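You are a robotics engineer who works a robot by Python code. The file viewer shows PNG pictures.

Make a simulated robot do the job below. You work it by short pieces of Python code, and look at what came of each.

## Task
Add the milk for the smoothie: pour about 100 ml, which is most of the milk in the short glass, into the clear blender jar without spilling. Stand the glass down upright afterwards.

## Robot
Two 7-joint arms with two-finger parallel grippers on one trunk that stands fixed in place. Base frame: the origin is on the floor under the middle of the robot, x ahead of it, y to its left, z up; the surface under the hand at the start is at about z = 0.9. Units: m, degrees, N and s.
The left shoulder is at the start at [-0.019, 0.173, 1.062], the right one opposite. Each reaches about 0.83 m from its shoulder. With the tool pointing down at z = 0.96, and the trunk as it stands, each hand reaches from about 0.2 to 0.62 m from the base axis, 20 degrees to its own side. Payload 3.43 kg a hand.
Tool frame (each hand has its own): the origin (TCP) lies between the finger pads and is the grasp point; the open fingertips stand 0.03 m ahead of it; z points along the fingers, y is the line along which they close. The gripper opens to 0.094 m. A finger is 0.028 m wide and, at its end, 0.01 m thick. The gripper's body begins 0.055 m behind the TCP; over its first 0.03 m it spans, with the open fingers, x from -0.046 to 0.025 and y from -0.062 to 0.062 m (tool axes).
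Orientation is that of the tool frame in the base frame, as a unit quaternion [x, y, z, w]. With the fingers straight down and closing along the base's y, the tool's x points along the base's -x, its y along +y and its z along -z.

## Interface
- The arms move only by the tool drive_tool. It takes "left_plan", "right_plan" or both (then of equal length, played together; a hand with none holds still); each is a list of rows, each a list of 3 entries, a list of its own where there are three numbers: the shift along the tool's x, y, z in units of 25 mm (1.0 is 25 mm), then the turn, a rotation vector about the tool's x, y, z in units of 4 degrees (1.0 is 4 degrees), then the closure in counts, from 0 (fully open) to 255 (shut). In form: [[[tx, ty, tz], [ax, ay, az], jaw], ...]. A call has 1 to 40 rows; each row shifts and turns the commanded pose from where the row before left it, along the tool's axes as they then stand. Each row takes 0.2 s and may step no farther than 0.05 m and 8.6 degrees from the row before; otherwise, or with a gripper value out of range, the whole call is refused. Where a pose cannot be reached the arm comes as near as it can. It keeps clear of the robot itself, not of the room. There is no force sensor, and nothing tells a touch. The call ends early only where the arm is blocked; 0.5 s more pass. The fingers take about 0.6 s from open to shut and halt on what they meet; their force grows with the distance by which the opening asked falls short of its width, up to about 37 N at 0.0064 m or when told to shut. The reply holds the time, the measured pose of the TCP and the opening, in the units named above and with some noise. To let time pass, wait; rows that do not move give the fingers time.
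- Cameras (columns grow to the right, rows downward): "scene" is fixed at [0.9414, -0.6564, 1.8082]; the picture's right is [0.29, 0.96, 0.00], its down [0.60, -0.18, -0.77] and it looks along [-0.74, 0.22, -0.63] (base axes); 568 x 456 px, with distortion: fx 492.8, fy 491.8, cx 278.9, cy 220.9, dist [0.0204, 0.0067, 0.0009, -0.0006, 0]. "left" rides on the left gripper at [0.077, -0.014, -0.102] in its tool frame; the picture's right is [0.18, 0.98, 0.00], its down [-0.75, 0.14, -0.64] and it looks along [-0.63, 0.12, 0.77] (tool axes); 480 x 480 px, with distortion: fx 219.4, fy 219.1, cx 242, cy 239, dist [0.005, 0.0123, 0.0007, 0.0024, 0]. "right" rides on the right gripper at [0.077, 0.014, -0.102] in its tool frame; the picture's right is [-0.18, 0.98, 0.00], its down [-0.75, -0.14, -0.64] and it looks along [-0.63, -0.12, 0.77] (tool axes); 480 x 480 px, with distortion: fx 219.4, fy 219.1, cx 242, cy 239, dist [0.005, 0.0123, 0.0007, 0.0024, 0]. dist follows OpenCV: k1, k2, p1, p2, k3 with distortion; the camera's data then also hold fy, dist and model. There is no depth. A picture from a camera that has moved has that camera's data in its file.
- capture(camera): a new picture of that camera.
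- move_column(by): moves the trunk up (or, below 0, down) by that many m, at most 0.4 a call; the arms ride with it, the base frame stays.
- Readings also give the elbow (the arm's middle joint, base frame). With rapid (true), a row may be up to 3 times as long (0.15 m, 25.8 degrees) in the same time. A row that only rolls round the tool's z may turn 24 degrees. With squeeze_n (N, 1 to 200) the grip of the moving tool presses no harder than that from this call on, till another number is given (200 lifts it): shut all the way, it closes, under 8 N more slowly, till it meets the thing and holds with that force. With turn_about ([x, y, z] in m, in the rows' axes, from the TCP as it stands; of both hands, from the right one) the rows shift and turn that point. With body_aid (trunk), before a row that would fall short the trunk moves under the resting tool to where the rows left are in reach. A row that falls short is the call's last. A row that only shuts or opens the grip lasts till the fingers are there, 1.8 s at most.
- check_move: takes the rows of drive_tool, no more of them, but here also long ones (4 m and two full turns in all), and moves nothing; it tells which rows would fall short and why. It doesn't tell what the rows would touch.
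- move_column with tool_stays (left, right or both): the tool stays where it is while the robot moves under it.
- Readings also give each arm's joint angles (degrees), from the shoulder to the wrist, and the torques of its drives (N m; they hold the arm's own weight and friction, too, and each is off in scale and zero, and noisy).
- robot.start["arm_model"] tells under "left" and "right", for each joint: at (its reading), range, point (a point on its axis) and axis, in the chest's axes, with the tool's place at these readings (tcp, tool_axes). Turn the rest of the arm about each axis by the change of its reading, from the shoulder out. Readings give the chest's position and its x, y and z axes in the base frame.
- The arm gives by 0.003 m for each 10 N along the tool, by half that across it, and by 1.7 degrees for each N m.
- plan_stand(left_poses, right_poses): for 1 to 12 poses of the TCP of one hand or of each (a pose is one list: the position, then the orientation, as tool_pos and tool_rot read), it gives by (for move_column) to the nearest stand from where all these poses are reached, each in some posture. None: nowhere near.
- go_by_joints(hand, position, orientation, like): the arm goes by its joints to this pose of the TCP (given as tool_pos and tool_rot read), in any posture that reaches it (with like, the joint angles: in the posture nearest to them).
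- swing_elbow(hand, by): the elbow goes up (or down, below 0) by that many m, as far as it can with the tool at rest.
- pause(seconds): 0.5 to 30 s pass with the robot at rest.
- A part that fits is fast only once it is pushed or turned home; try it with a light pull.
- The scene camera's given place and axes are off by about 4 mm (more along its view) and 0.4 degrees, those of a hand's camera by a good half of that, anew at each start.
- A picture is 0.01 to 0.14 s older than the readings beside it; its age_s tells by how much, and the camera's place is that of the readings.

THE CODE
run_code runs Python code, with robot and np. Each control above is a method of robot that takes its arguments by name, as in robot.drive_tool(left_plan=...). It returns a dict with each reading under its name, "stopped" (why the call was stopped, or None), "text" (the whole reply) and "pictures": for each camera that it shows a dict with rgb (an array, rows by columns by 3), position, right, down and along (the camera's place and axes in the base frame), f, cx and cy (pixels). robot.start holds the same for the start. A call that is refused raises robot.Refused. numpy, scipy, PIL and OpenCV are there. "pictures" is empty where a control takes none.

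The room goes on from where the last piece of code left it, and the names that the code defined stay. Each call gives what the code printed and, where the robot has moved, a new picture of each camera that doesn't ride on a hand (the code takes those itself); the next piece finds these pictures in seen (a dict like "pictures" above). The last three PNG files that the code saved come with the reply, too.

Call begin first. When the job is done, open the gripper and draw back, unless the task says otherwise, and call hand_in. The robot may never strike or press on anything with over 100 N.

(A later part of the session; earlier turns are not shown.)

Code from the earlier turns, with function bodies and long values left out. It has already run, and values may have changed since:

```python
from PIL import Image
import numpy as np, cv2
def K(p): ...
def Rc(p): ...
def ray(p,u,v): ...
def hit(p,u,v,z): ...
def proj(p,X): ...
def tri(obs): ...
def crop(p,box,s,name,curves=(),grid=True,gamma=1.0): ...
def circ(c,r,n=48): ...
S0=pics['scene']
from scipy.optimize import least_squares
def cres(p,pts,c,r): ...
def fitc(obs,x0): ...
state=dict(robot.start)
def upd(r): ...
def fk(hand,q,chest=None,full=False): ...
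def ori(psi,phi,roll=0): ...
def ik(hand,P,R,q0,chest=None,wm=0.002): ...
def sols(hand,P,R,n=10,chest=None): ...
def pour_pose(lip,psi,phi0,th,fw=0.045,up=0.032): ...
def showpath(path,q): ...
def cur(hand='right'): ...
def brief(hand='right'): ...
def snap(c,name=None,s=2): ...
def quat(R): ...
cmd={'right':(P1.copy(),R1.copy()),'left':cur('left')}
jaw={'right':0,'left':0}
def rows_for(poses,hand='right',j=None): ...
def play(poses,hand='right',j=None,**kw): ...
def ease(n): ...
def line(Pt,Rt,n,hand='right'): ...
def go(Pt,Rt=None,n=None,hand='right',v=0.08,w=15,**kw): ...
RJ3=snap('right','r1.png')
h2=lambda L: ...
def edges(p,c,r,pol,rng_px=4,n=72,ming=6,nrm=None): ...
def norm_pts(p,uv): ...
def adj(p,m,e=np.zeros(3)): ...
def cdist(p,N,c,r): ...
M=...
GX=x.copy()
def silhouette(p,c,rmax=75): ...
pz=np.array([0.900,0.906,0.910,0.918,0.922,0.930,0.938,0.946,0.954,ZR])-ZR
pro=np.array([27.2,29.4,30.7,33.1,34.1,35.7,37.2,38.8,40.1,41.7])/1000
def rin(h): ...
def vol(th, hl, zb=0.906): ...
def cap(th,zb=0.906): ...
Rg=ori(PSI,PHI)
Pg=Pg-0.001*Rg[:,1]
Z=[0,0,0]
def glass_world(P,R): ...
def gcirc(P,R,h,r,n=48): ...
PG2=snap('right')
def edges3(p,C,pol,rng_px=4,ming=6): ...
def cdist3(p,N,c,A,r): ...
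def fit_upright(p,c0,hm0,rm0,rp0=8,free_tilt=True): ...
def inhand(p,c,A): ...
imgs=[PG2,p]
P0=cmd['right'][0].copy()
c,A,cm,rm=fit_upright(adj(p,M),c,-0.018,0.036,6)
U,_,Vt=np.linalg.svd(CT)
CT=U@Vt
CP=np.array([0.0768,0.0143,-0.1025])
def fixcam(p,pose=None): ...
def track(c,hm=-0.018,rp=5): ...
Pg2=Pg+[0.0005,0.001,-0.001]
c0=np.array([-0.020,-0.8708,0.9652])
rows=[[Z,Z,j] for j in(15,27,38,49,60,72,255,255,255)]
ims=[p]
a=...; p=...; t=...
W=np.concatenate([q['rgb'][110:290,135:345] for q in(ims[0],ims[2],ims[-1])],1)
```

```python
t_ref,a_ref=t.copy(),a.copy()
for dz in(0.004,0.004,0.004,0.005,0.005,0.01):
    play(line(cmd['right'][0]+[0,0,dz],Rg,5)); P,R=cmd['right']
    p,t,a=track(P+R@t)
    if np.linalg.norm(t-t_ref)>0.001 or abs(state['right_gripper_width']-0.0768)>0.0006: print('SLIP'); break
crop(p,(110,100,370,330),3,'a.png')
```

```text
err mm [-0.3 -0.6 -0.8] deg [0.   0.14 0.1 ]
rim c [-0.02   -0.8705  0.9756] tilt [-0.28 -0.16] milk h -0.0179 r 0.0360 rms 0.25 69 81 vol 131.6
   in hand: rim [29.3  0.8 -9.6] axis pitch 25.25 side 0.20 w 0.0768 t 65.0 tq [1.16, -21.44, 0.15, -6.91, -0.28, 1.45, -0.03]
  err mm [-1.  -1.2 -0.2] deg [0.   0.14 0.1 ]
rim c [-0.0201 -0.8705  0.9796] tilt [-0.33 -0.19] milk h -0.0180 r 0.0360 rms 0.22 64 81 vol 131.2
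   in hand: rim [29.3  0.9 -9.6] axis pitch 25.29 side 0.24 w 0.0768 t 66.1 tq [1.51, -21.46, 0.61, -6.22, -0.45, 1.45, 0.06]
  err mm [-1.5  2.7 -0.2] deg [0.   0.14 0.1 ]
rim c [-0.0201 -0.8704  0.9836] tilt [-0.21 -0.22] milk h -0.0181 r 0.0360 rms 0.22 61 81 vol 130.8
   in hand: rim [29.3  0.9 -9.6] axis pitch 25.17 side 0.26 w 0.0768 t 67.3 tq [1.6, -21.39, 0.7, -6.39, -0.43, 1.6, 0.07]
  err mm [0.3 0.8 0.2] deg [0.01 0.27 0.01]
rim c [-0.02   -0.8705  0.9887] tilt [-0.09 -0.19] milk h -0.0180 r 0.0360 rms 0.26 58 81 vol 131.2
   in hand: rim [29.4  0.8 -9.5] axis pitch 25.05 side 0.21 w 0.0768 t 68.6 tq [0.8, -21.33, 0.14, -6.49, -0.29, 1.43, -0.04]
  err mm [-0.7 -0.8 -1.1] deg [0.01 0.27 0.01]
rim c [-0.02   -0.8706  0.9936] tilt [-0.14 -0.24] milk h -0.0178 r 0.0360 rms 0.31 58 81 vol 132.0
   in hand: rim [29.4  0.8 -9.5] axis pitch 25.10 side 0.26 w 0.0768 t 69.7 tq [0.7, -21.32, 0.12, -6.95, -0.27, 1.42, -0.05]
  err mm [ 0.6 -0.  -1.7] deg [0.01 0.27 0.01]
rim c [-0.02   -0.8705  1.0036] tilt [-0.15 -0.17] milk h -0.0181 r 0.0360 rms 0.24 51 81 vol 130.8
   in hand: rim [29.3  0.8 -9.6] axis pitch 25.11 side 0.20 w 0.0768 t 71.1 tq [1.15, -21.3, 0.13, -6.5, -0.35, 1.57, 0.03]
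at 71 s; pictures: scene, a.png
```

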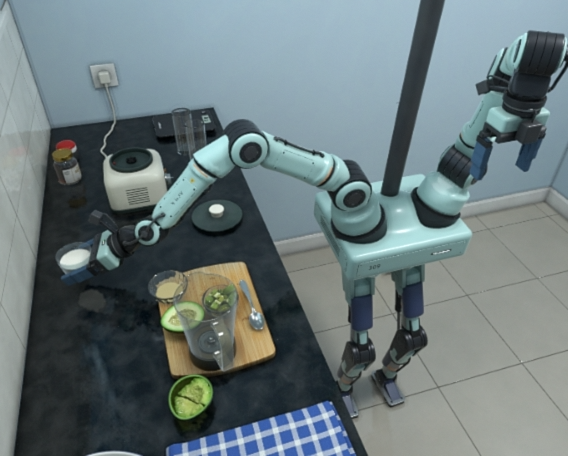

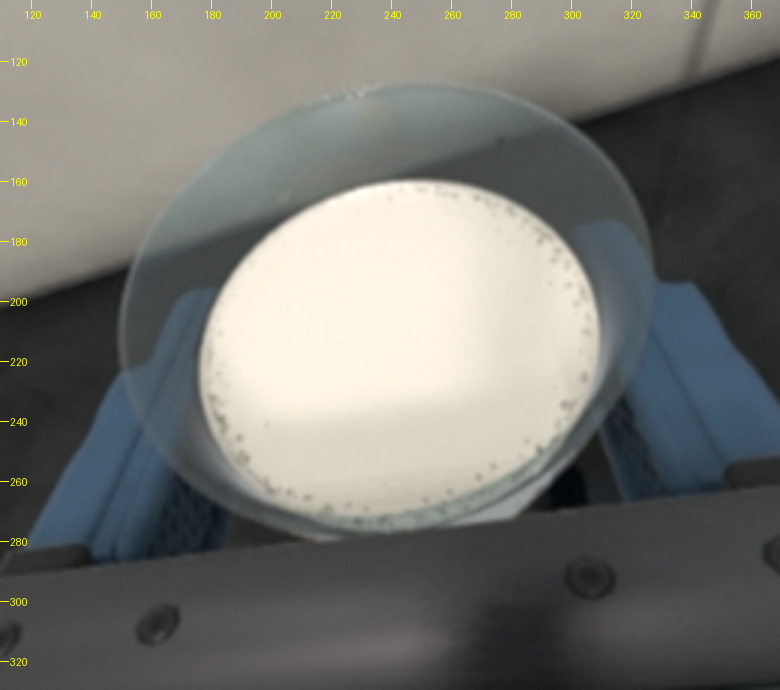

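```python
rimT=t_ref.copy()
def chk(P,R):
    print(robot.check_move(right_plan=rows_for(line(P,R,20)))['text'])
for P,R in(([-0.005,-0.82,1.05],ori(-105,25)),([0.04,-0.76,1.13],ori(-105,25)),([0.11,-0.68,1.18],ori(-98,25))):
    chk(P,R); go(P,R,v=0.03); P,R=cmd['right']
    p,t,a=track(P+R@t)
    if np.linalg.norm(t-t_ref)>0.001 or abs(state['right_gripper_width']-0.0768)>0.0006: print('SLIP'); break
crop(p,(0,0,480,480),2,'a.png',grid=False)
crop(snap('scene'),(40,240,160,330),8,'b.png',gamma=0.7)
```

```text
every row is in reach
  err mm [-1.  -1.  -0.2] deg [ 0.22 -0.06 -0.01]
t 74.7 P [-0.006  -0.821   1.0498] psi 255.0 phi 25.2 yz 0.00 w 0.0768 q [84.1, 16.0, 2.2, 93.4, -121.2, 23.4, -46.3] elb [0.0111, -0.39, 1.302] stop None
rim c [-0.0068 -0.8234  1.0806] tilt [ 0.18 -0.36] milk h -0.0179 r 0.0360 rms 0.28 33 82 vol 131.6
   in hand: rim [29.3  0.9 -9.6] axis pitch 24.73 side 0.30 w 0.0768 t 74.7 tq [0.22, -18.87, -0.68, -7.18, -0.41, 1.21, -0.03]
every row is in reach
  err mm [-0.2 -0.5 -0.2] deg [0.23 0.03 0.12]
t 78.8 P [ 0.0398 -0.7605  1.1298] psi 255.1 phi 25.2 yz 0.09 w 0.0768 q [76.9, 1.3, 3.2, 101.1, -99.3, 28.4, -67.5] elb [0.0145, -0.321, 1.3484] stop None
rim c [ 0.0382 -0.7634  1.1602] tilt [0.43 0.05] milk h -0.0175 r 0.0361 rms 0.30 31 82 vol 133.6
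   in hand: rim [28.9  0.9 -9.3] axis pitch 24.60 side -0.16 w 0.0768 t 78.8 tq [0.08, -15.91, 0.07, -6.96, -0.69, 0.69, 0.02]
every row is in reach
  err mm [ 1.1 -0.4 -0.4] deg [ 0.27  0.18 -0.3 ]
t 83.1 P [ 0.1111 -0.6804  1.1796] psi 261.7 phi 25.2 yz 0.21 w 0.0768 q [69.7, -11.7, 9.2, 110.2, -90.5, 34.7, -76.8] elb [-0.0053, -0.2567, 1.3728] stop None
rim c [ 0.1086 -0.6836  1.2106] tilt [ 0.7  -0.33] milk h -0.0177 r 0.0360 rms 0.26 38 83 vol 132.8
   in hand: rim [29.3  0.9 -9.5] axis pitch 24.26 side 0.23 w 0.0768 t 83.1 tq [-0.77, -12.6, 1.06, -7.01, -0.87, 0.53, 0.06]
at 83 s; pictures: scene, a.png, b.png
```

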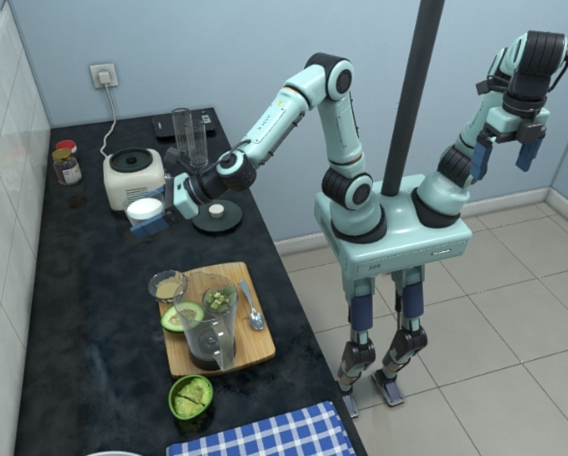

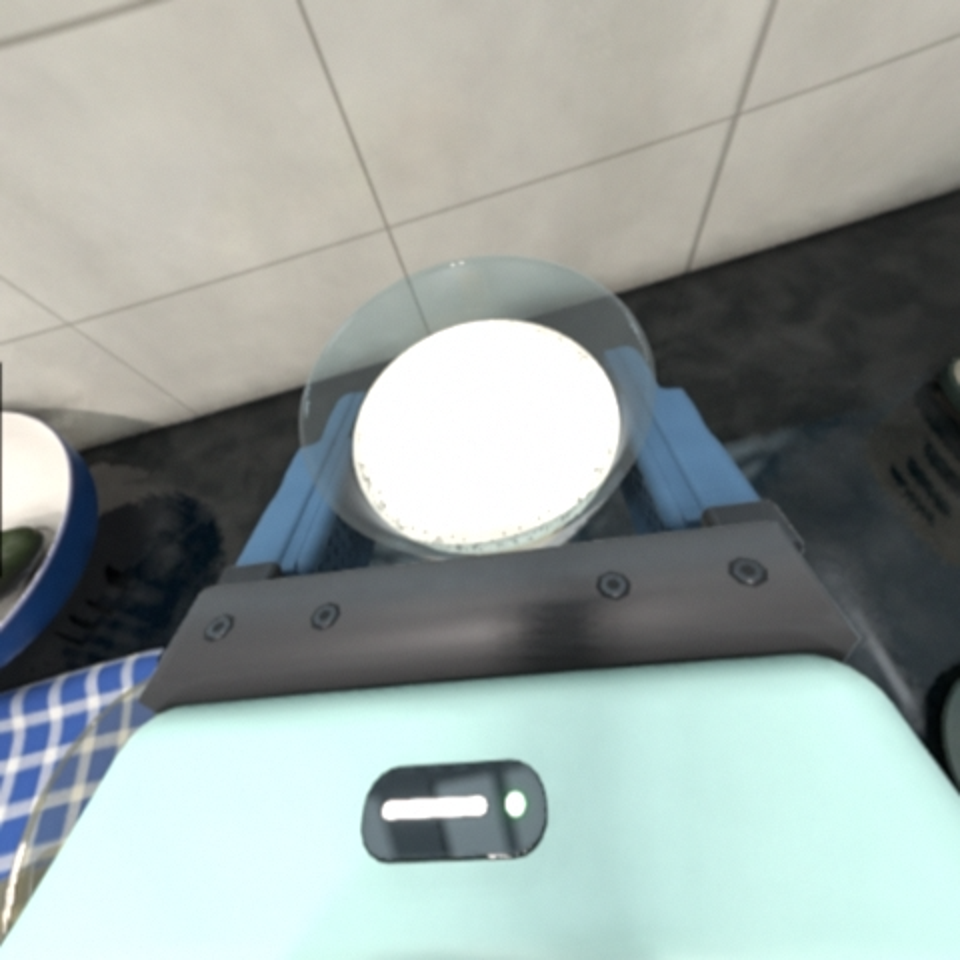

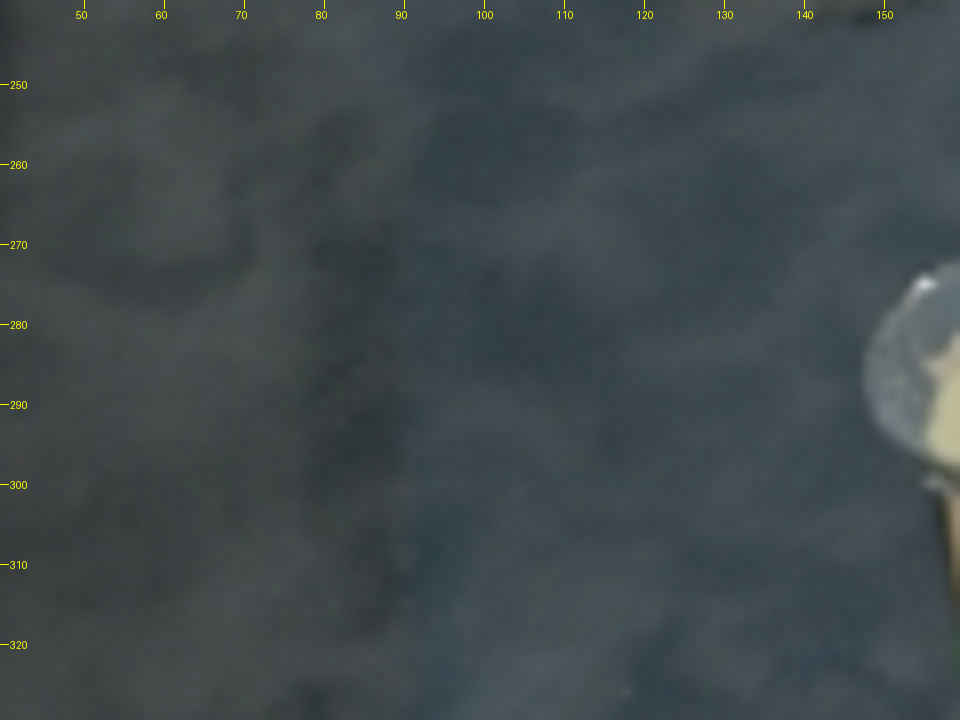

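```python
J=np.array([0.284,-0.6015,1.0945]); PSP=-82
s25,c25=np.sin(np.radians(25)),np.cos(np.radians(25))
GT=np.array([[s25,0,c25],[0,-1,0],[c25,0,-s25]]).T  # columns: forward, side, up (tool axes)
lipT=rimT+0.0417*GT[:,0]
hp=np.array([np.cos(np.radians(PSP)),np.sin(np.radians(PSP)),0])
def ppose(th,z=1.152):
    R=ori(PSP,25+th); P=J+0.008*hp-R@lipT; P[2]=z; return P,R
for th in(0,18,25,35,45,55,60):
    P,R=ppose(th); Gp=np.concatenate([gcirc(P,R,h,r) for h,r in zip(pz,pro)]); low=Gp[Gp[:,2].argmin()]
    print(th,np.round(P,3),'lip',np.round(P+R@lipT-J,3),'lowest',np.round(low-J,3))
P,R=ppose(0,1.175); chk(P,R); go(P,R,v=0.035); P,R=cmd['right']; p,t,a=track(P+R@rimT)
go(*ppose(18),w=6); P,R=cmd['right']
p=snap('right'); q=fixcam(p)
crop(q,(90,60,400,330),3,'a.png',curves=[(gcirc(P,R,0,0.0417),'red'),(circ(J,0.06),'lime')])
crop(snap('scene'),(140,170,300,390),5,'b.png')
```

```text
0 [ 0.28  -0.564  1.152] lip [ 0.001 -0.008  0.088] lowest [-0.001  0.006  0.023]
18 [ 0.279 -0.557  1.152] lip [ 0.001 -0.008  0.073] lowest [-0.004  0.026  0.015]
25 [ 0.278 -0.556  1.152] lip [ 0.001 -0.008  0.066] lowest [-0.005  0.032  0.013]
35 [ 0.278 -0.555  1.152] lip [ 0.001 -0.008  0.056] lowest [-0.006  0.041  0.011]
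45 [ 0.279 -0.556  1.152] lip [ 0.001 -0.008  0.047] lowest [-0.007  0.048  0.011]
55 [ 0.279 -0.559  1.152] lip [ 0.001 -0.008  0.038] lowest [-0.007  0.053  0.012]
60 [ 0.279 -0.561  1.152] lip [ 0.001 -0.008  0.033] lowest [-0.008  0.055  0.013]
every row is in reach
  err mm [-0.4  0.8  0.3] deg [ 0.37  0.04 -0.12]
t 89.7 P [ 0.2793 -0.5635  1.1753] psi -82.1 phi 25.4 yz -0.01 w 0.0768 q [59.5, -9.8, 30.3, 114.0, -91.5, 50.3, -72.9] elb [0.0052, -0.2574, 1.3743] stop None
rim c [ 0.2792 -0.5682  1.2056] tilt [-0.07 -0.42] milk h -0.0177 r 0.0360 rms 0.33 81 83 vol 132.8
   in hand: rim [29.3  1.  -9.5] axis pitch 25.12 side 0.41 w 0.0768 t 89.7 tq [-1.63, -11.72, 1.75, -6.79, -1.12, 0.57, 0.01]
  err mm [-1.8  0.6 -0.5] deg [-0.28  0.03 -0.16]
t 93.2 P [ 0.2769 -0.5566  1.1515] psi -82.2 phi 42.7 yz 0.07 w 0.0768 q [56.6, -8.2, 25.7, 105.9, -64.1, 49.1, -97.2] elb [0.006, -0.2637, 1.3709] stop None
at 94 s; pictures: scene, a.png, b.png
```

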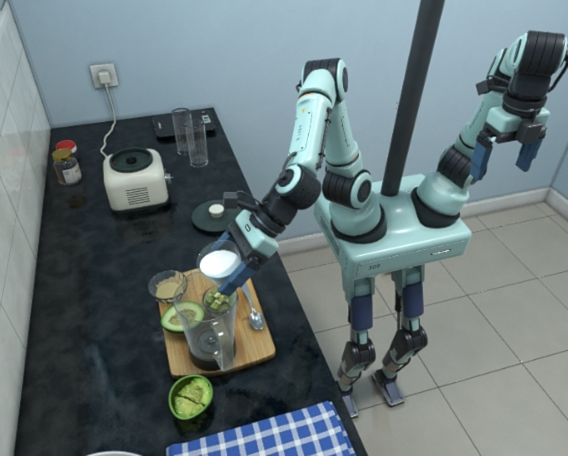

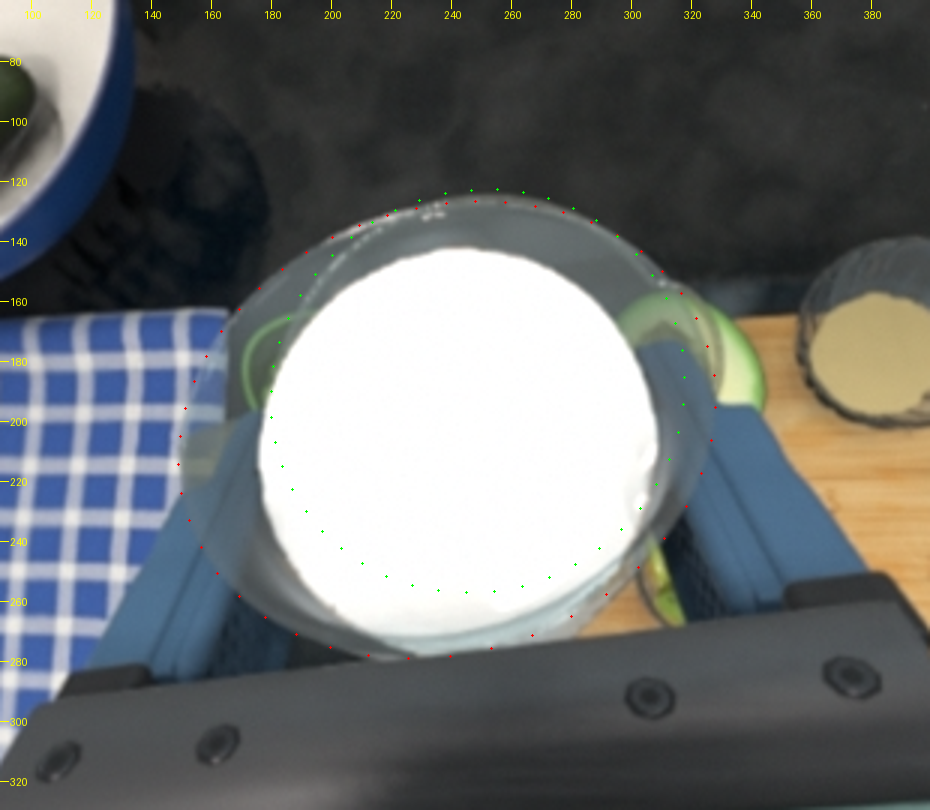

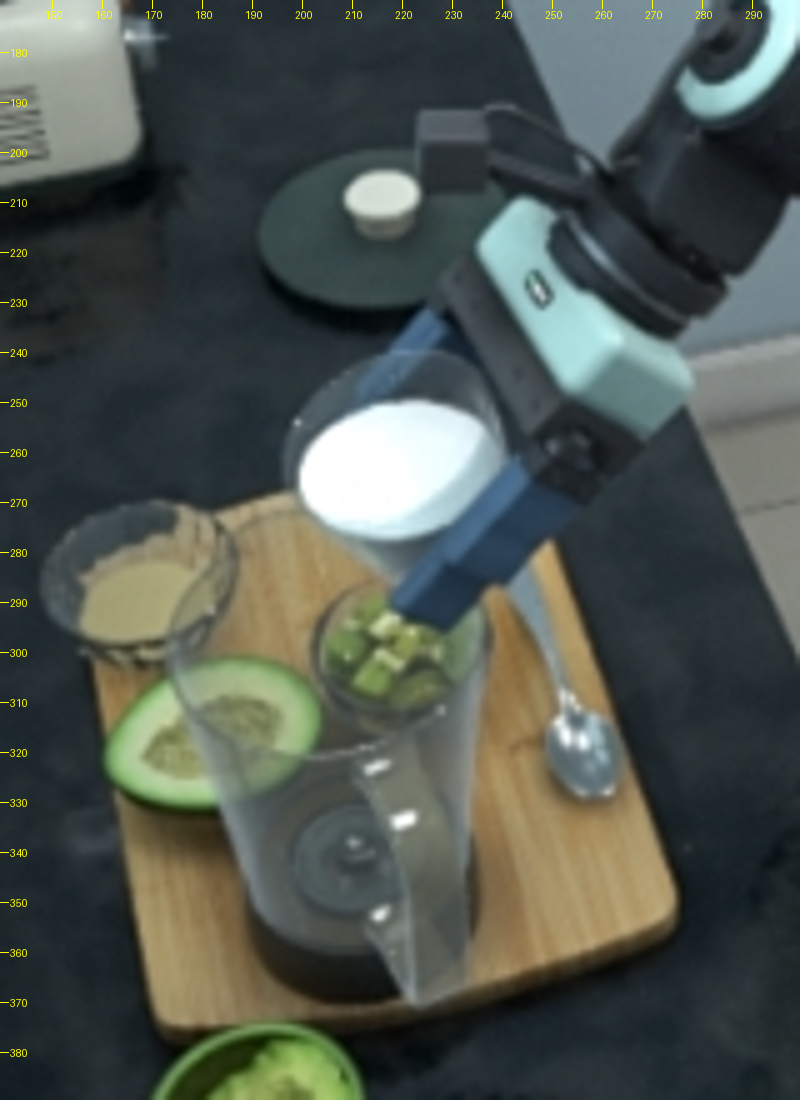

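```python
def tilt(th0,th1,n,z=1.152):
    s=np.arange(1,n+1)/n; e=0.5*s+0.5*ease(n)
    r=play([ppose(th0+(th1-th0)*k,z) for k in e]); return r
tilt(18,36,15)
S1=snap('scene'); p=snap('right'); brief(); P,R=cmd['right']
crop(fixcam(p),(90,40,400,310),3,'a.png',curves=[(gcirc(P,R,0,0.0417),'red')])
crop(S1,(140,200,300,390),5,'b.png')
```

```text
err mm [-1.1 -1.5 -0.5] deg [ 0.28 -0.09 -0.02]
t 97.1 P [ 0.2773 -0.5566  1.1515] psi -82.0 phi 61.3 yz -0.13 w 0.0768 q [54.4, -3.6, 20.6, 91.5, -38.1, 60.0, -121.9] elb [0.0203, -0.2846, 1.3586] stop None
at 97 s; pictures: scene, a.png, b.png
```

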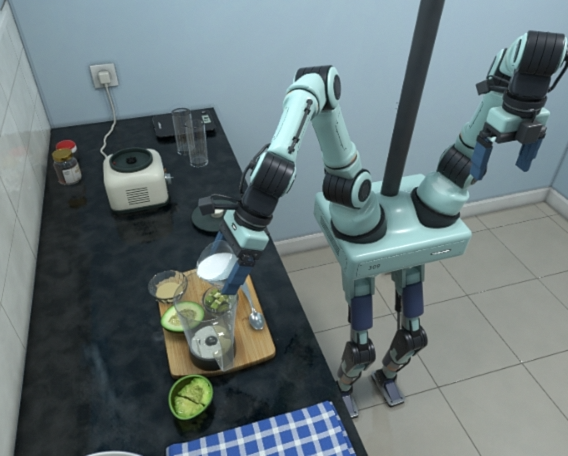

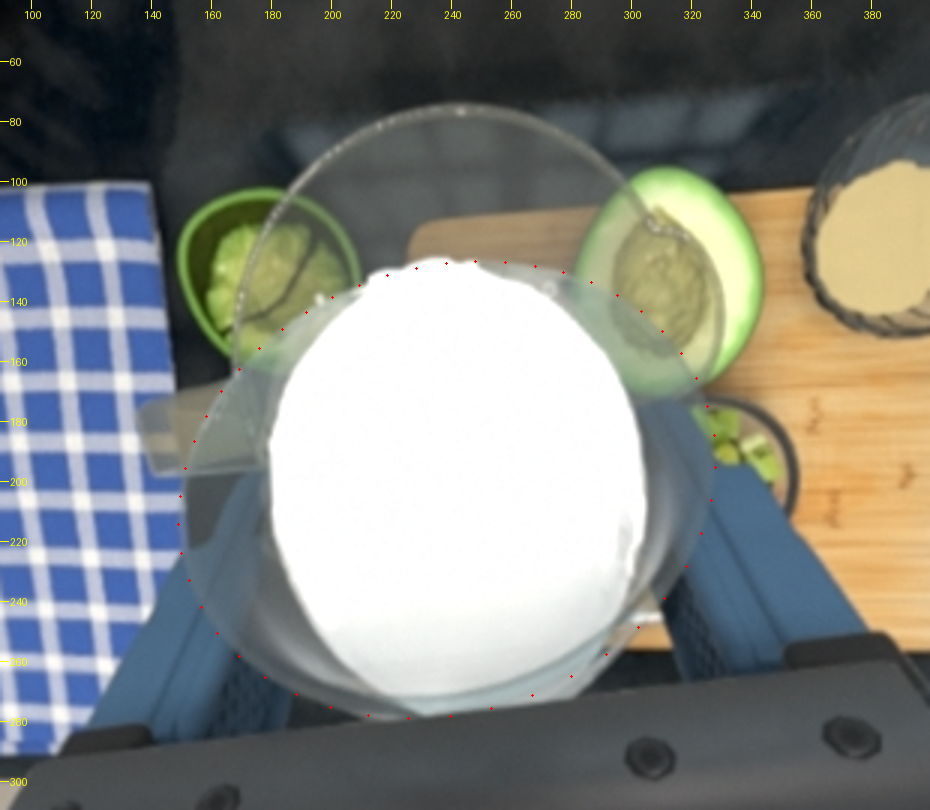

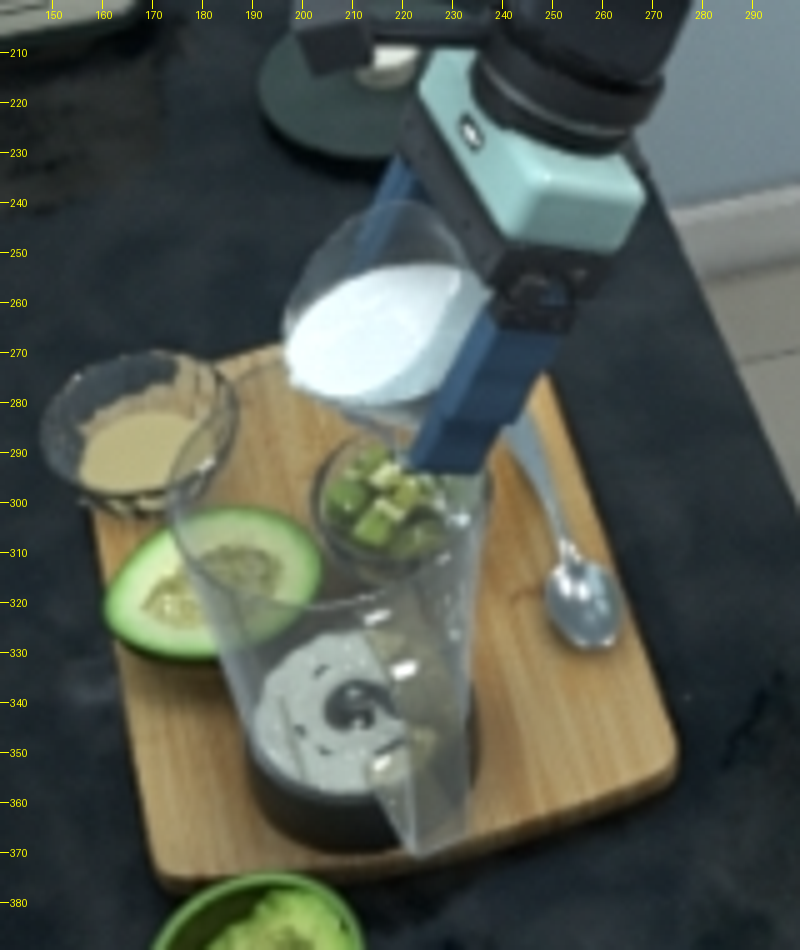

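```python
S2=snap('scene'); P,R=cmd['right']
W=np.concatenate([q['rgb'][260:380,185:275] for q in(S0,S1,S2)],1); Image.fromarray(W).resize((W.shape[1]*6,W.shape[0]*6),Image.BICUBIC).save('a.png')
crop(S2,(190,255,260,345),11,'b.png',curves=[(circ(J,0.06,90),'lime'),(gcirc(P,R,pz[0],pro[0]),'red')])
def ppose2(th,z,fw):
    R=ori(PSP,25+th); P=J+fw*hp-R@lipT; P[2]=z; return P,R
def clearance(P,R):
    Gp=np.concatenate([gcirc(P,R,h,r,90) for h,r in zip(np.linspace(pz[0],0,30),np.interp(np.linspace(pz[0],0,30),pz,pro))])
    F=np.array([[xx,sg*yy,zz] for sg in(1,-1) for xx in np.linspace(-0.014,0.014,5) for zz in np.linspace(-0.055,0.03,18) for yy in np.linspace(0.038,0.050 if zz>0.012 else 0.058,4)])@R.T+P
    rim=circ(J,0.059,180)
    from scipy.spatial.distance import cdist as cd
    low=Gp[Gp[:,2].argmin()]
    return round(cd(Gp,rim).min(),4),round(cd(F,rim).min(),4),np.round(P+R@lipT-J,3),np.round(low-J,3)
for th in(30,36,45,55,60):
    for z,fw in((1.137,0.024),(1.135,0.028)): print(th,z,fw,clearance(*ppose2(th,z,fw)))
print(state['time'])
```

```text
30 1.137 0.024 (np.float64(0.0126), np.float64(0.0102), array([ 0.003, -0.024,  0.046]), array([-0.003,  0.021, -0.003]))
30 1.135 0.028 (np.float64(0.0129), np.float64(0.0089), array([ 0.004, -0.028,  0.044]), array([-0.002,  0.017, -0.005]))
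36 1.137 0.024 (np.float64(0.012), np.float64(0.0095), array([ 0.003, -0.024,  0.041]), array([-0.004,  0.026, -0.004]))
36 1.135 0.028 (np.float64(0.0125), np.float64(0.0079), array([ 0.004, -0.028,  0.039]), array([-0.003,  0.022, -0.006]))
45 1.137 0.024 (np.float64(0.0114), np.float64(0.0095), array([ 0.003, -0.024,  0.032]), array([-0.005,  0.032, -0.004]))
45 1.135 0.028 (np.float64(0.0123), np.float64(0.0076), array([ 0.004, -0.028,  0.03 ]), array([-0.004,  0.028, -0.006]))
55 1.137 0.024 (np.float64(0.0115), np.float64(0.0106), array([ 0.003, -0.024,  0.023]), array([-0.005,  0.037, -0.003]))
55 1.135 0.028 (np.float64(0.0127), np.float64(0.0086), array([ 0.004, -0.028,  0.021]), array([-0.005,  0.033, -0.005]))
60 1.137 0.024 (np.float64(0.0119), np.float64(0.0114), array([ 0.003, -0.024,  0.018]), array([-0.006,  0.039, -0.002]))
60 1.135 0.028 (np.float64(0.0133), np.float64(0.0094), array([ 0.004, -0.028,  0.016]), array([-0.005,  0.035, -0.004]))
97.1
at 100 s; pictures: a.png, b.png
```

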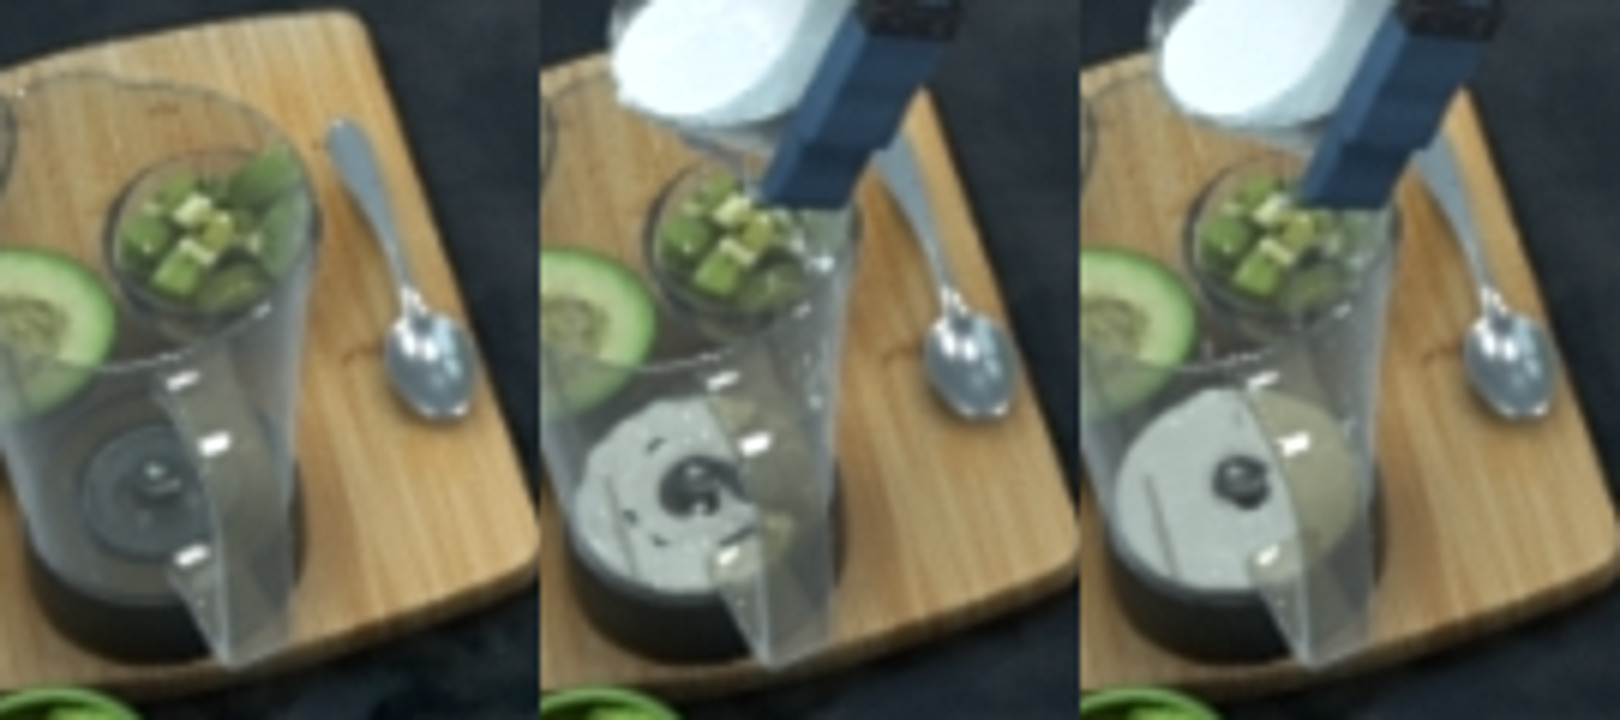

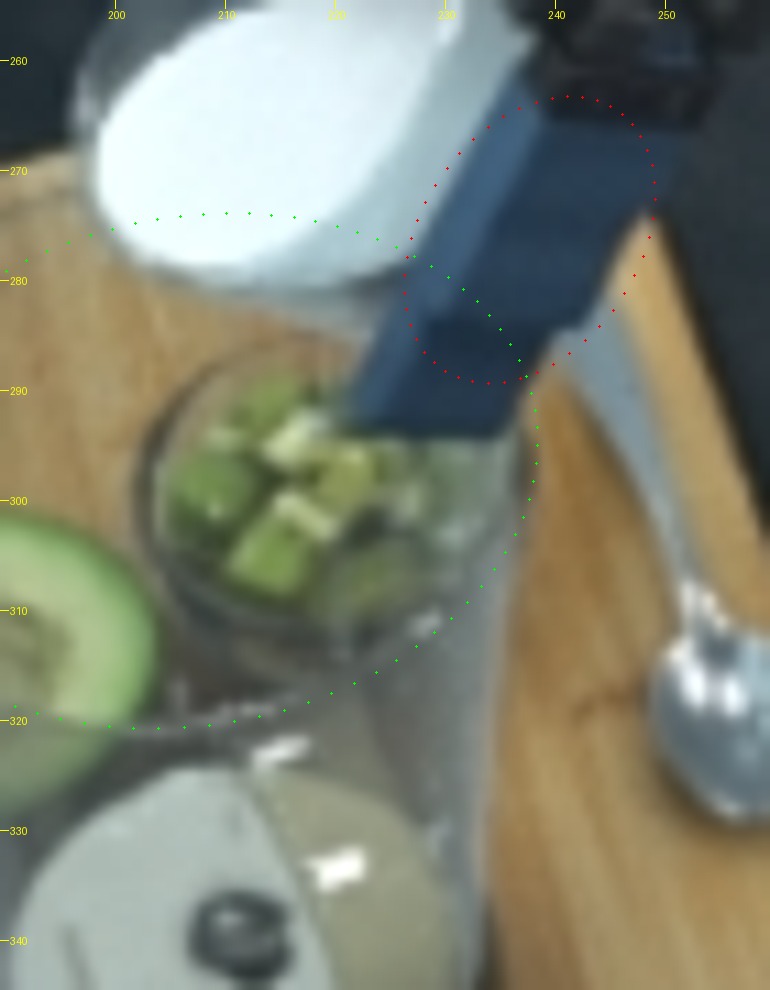

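```python
ZP,FW=1.137,0.026
Pn,Rn=ppose2(35,ZP,FW)
print([clearance(P,R)[:2] for P,R in line(Pn,Rn,5)])
go(Pn,Rn,n=12)
def tilt(th0,th1,n,z=ZP,fw=FW):
    s=np.arange(1,n+1)/n; e=0.5*s+0.5*ease(n)
    return play([ppose2(th0+(th1-th0)*k,z,fw) for k in e])
tilt(35,46,9)
S1=snap('scene'); p=snap('right'); brief(); P,R=cmd['right']
crop(fixcam(p),(90,20,400,310),3,'a.png',curves=[(gcirc(P,R,0,0.0417),'red')])
crop(S1,(150,230,280,380),7,'b.png')
```

```text
[(np.float64(0.0169), np.float64(0.023)), (np.float64(0.0156), np.float64(0.0193)), (np.float64(0.0143), np.float64(0.0147)), (np.float64(0.0134), np.float64(0.011)), (np.float64(0.0131), np.float64(0.0098))]
  err mm [-0.7  0.7  1. ] deg [ 0.25 -0.02 -0.01]
t 104.3 P [ 0.2802 -0.5722  1.138 ] psi -82.0 phi 60.2 yz -0.06 w 0.0768 q [55.0, -1.3, 19.6, 91.1, -39.8, 57.1, -121.4] elb [0.0238, -0.2971, 1.356] stop None
  err mm [-1.1  0.3 -0.2] deg [ 0.15  0.1  -0.12]
t 106.7 P [ 0.2799 -0.5738  1.1368] psi -82.1 phi 71.2 yz 0.07 w 0.0768 q [55.7, 3.6, 18.6, 80.5, -29.0, 67.7, -131.6] elb [0.04, -0.3204, 1.3458] stop None
at 107 s; pictures: scene, a.png, b.png
```

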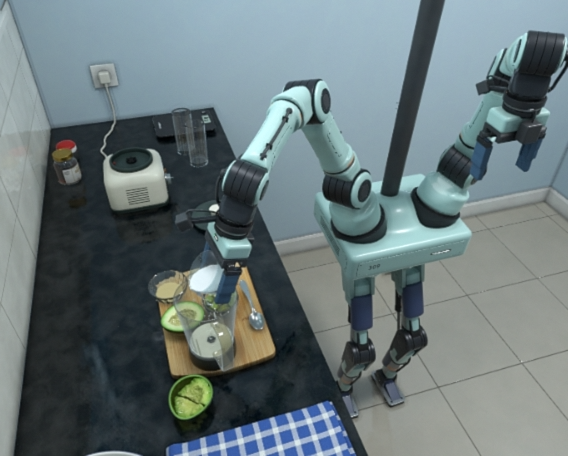

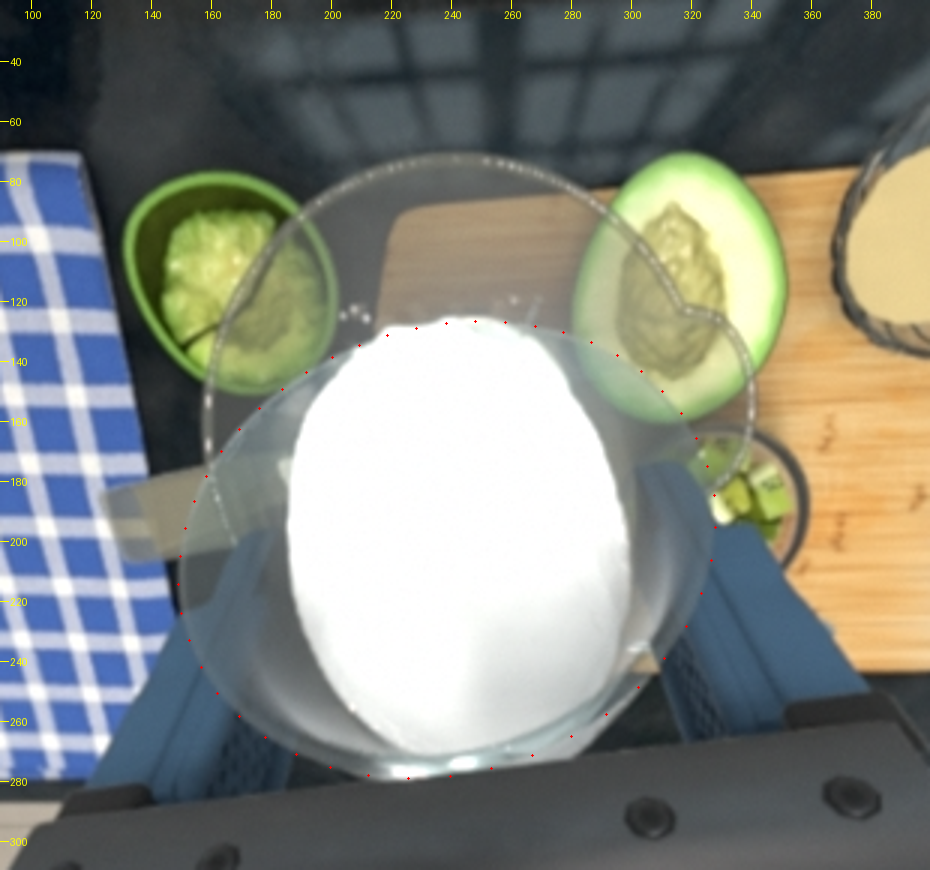

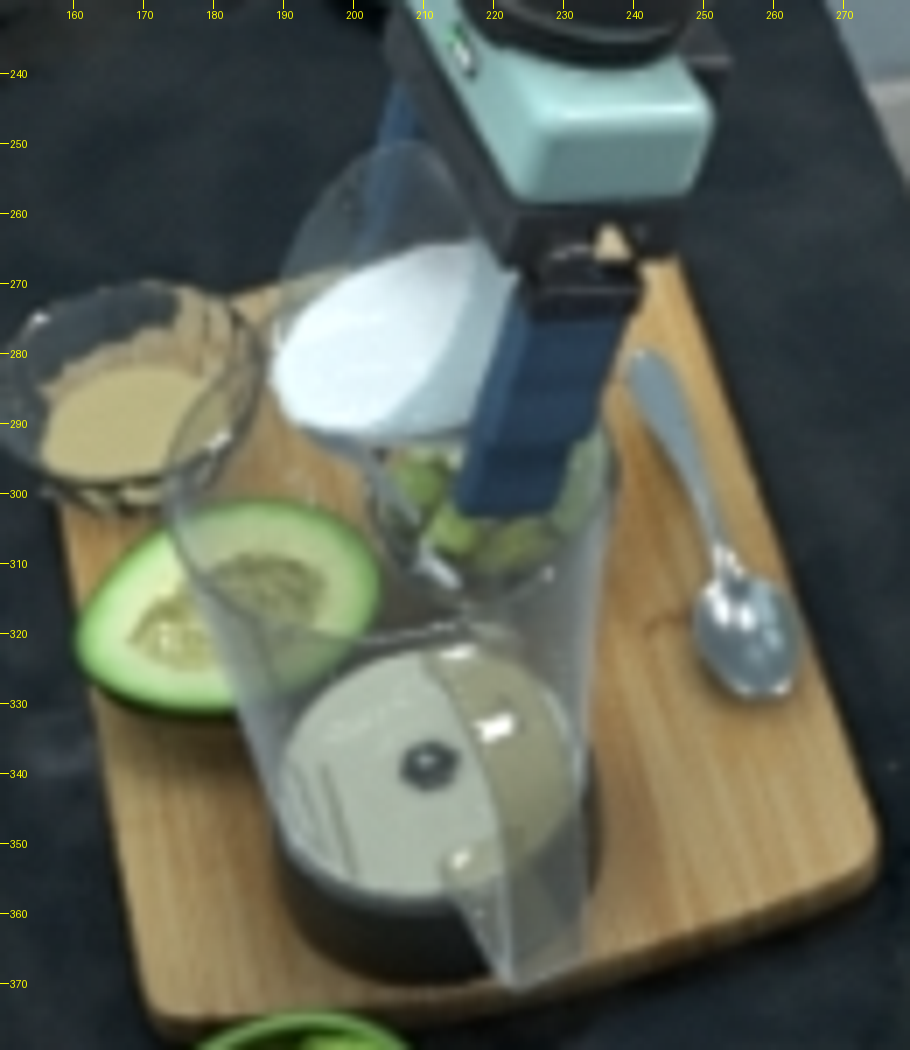

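```python
tilt(46,55,8)
r=upd(robot.pause(seconds=3)); PT55=snap('right'); pose55=cmd['right']; brief()
tilt(55,30,14)
r=upd(robot.pause(seconds=2))
def surf_level(p,pose,th,h0):
    # horizontal milk plane through the glass axis at height h; fit h from the surface outline
    q=fixcam(p,pose); c,A=glass_world(*pose); 
    def outline(h,n=120):
        out=[]
        for a in np.linspace(0,2*np.pi,n,endpoint=False):
            d=A@[np.cos(a),np.sin(a),0]; hh=h
            for _ in range(12): hh=h-rin(hh)*d[2]/A[2,2]
            out.append(c+A[:,2]*hh+rin(hh)*d)
        return np.array(out)
    return q,outline
q,ol=surf_level(PT55,pose55,55,0)
crop(q,(140,100,340,290),5,'a.png',curves=[(gcirc(*pose55,0,0.0417),'red'),(ol(-rin(0)*np.tan(np.radians(55))),'blue')])
poses=[ppose2(30*(1-k),ZP+(1.165-ZP)*k,FW+(0.034-FW)*k) for k in ease(20)]
print([clearance(P,R)[:2] for P,R in poses[::4]])
play(poses); r=upd(robot.pause(seconds=3)); brief()
PU1=snap('right'); poseU=cmd['right']
cvs=[(gcirc(*poseU,0,0.0417),'red')]+[(gcirc(*poseU,h,rin(h)),col) for h,col in((-0.040,'blue'),(-0.048,'lime'))]
crop(fixcam(PU1),(140,110,340,290),5,'b.png',curves=cvs)
crop(snap('scene'),(150,210,280,380),6,'c.png')
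```

```text
err mm [-0.6 -0.7  0.5] deg [ 0.09 -0.11 -0.02]
t 114.3 P [ 0.2808 -0.5772  1.1377] psi -82.0 phi 80.1 yz -0.12 w 0.0766 q [56.5, 9.0, 18.4, 70.1, -22.5, 78.1, -137.4] elb [0.0526, -0.3372, 1.3273] stop None
  err mm [-1.   0.3  1.9] deg [-0.04 -0.06  0.18]
[(np.float64(0.0137), np.float64(0.0106)), (np.float64(0.0179), np.float64(0.0153)), (np.float64(0.0261), np.float64(0.0248)), (np.float64(0.0346), np.float64(0.0357)), (np.float64(0.0413), np.float64(0.0437))]
  err mm [-1.9 -0.   0.1] deg [ 0.14 -0.22 -0.07]
t 127.1 P [ 0.2813 -0.5902  1.1649] psi -82.1 phi 25.1 yz -0.24 w 0.0766 q [54.6, -5.9, 23.2, 111.5, -95.3, 49.3, -71.7] elb [0.0134, -0.2755, 1.3668] stop None
at 127 s; pictures: scene, a.png, b.png, c.png
```

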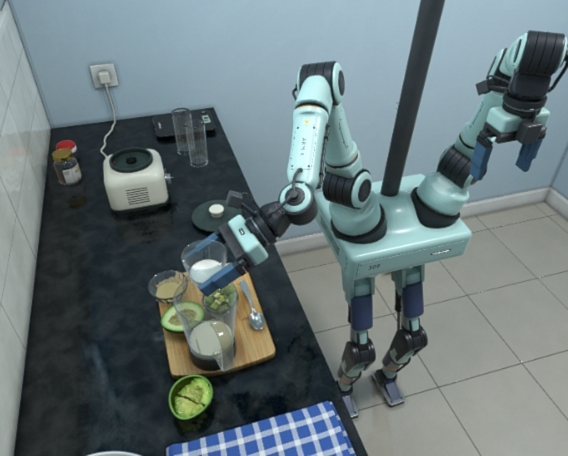

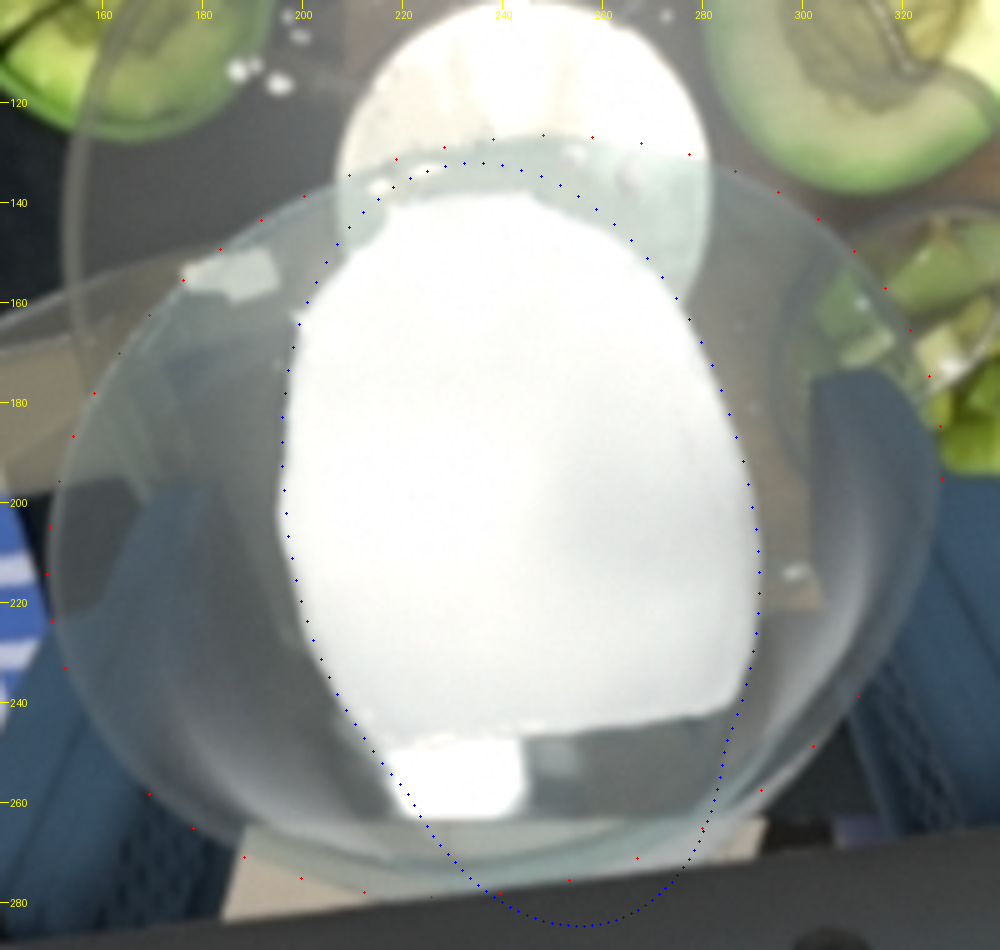

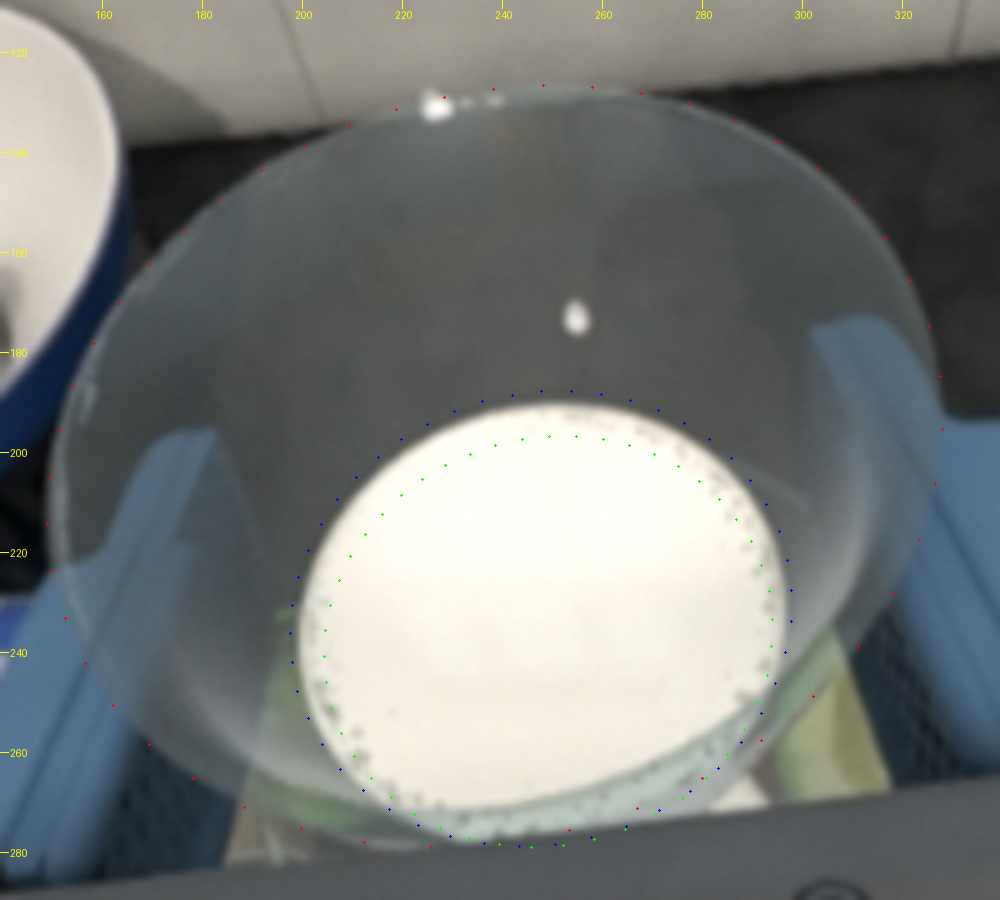

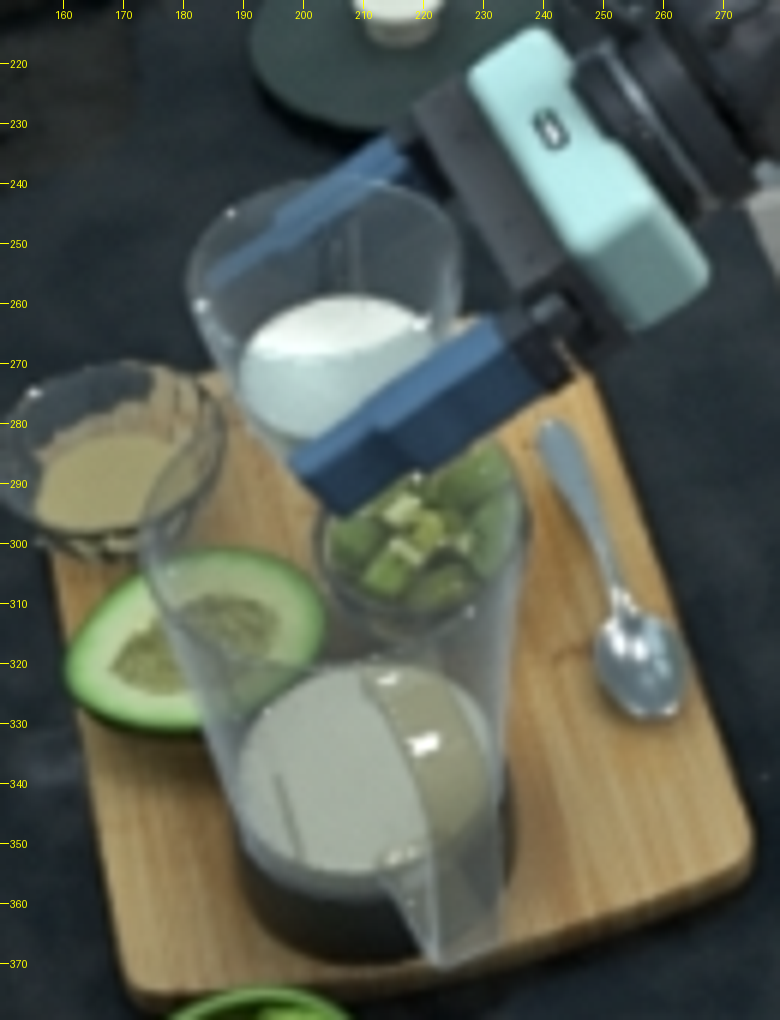

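```python
def fit_level(p,pose,h0):
    q=fixcam(p,pose); c,A=glass_world(*pose); v=np.array([h0,rin(h0),0,0])
    for rp in(5,3,2):
        cm=c+A[:,2]*v[0]; e=edges3(q,circ(cm,v[1],120),-1,rp,15); N=norm_pts(q,e[:,:2]); N=N[cdist3(q,N,c,A,GX[4])<-3]
        s=least_squares(lambda v:np.r_[cdist3(q,N,c+A[:,2]*v[0]+[v[2],v[3],0],np.eye(3),v[1]),v[2:]/0.00005],v,x_scale=1e-3,loss='soft_l1',f_scale=0.4); v=s.x
    s2=least_squares(lambda u:cdist3(q,N,c+A[:,2]*u[0],np.eye(3),rin(u[0])),[v[0]],x_scale=1e-3,loss='soft_l1',f_scale=0.4)
    print('free h %.4f r %.4f (profile r %.4f) vol %.1f | tied h %.4f vol %.1f'%(v[0],v[1],rin(v[0]),vol(0,v[0]),s2.x[0],vol(0,s2.x[0])),'rms',np.sqrt(np.mean(s.fun**2)).round(2),np.sqrt(np.mean(s2.fun**2)).round(2))
    return v
v=fit_level(PU1,poseU,-0.042)
p,t,a=track(poseU[0]+poseU[1]@rimT,-0.042,4)
print('start',vol(0,-0.0179))
# jar level from the hand picture at 55 deg and the scene picture
Sj=snap('scene')
jS=[(189.7,338),(191.5,331),(197,324),(204,320.8),(210,320),(190.5,344),(196,351),(204,354.5),(211,354.7),(230,331),(231.3,338),(226,325)]
jR=[(206.7,137),(208.5,122),(214,111),(223,103.5),(235,100),(250,100.2),(262,103.5),(272,111),(279,122),(281.7,136),(280.5,150)]
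q=fixcam(PT55,pose55)
for z in(0.945,0.95,0.955,0.96,0.965,0.97):
    o=[]
    for pp,pts in((q,jR),(Sj,jS)):
        H=np.array([hit(pp,u,w,z)[:2] for u,w in pts]); A_=np.c_[2*H,np.ones(len(H))]; s=np.linalg.lstsq(A_,(H**2).sum(1),rcond=None)[0]; o+=[np.round(s[:2],4),round(np.sqrt(s[2]+s[0]**2+s[1]**2),4)]
    print(z,*o)
crop(RJ3,(190,60,290,170),9,'a.png',gamma=0.7)
crop(S0,(180,310,245,375),14,'b.png',gamma=0.7)
crop(Sj,(180,310,245,375),14,'c.png',gamma=0.7)
```

```text
free h -0.0423 r 0.0312 (profile r 0.0313) vol 44.9 | tied h -0.0424 vol 44.6 rms 0.22 0.24
rim c [ 0.2829 -0.594   1.1957] tilt [ 0.22 -0.18] milk h -0.0425 r 0.0312 rms 0.32 72 81 vol 44.0
   in hand: rim [29.5  0.9 -9.5] axis pitch 24.81 side 0.21 w 0.0766 t 127.1 tq [-1.54, -11.96, 1.88, -6.6, -1.04, 0.53, 0.03]
start 131.57777675532563
0.945 [ 0.285  -0.5993] 0.0489 [ 0.2625 -0.6048] 0.0453
0.95 [ 0.2849 -0.5999] 0.0481 [ 0.2664 -0.605 ] 0.045
0.955 [ 0.2847 -0.6005] 0.0473 [ 0.2704 -0.6053] 0.0448
0.96 [ 0.2846 -0.6011] 0.0465 [ 0.2743 -0.6056] 0.0445
0.965 [ 0.2844 -0.6017] 0.0457 [ 0.2782 -0.6059] 0.0442
0.97 [ 0.2843 -0.6023] 0.0449 [ 0.2822 -0.6062] 0.044
at 127 s; pictures: a.png, b.png, c.png
```

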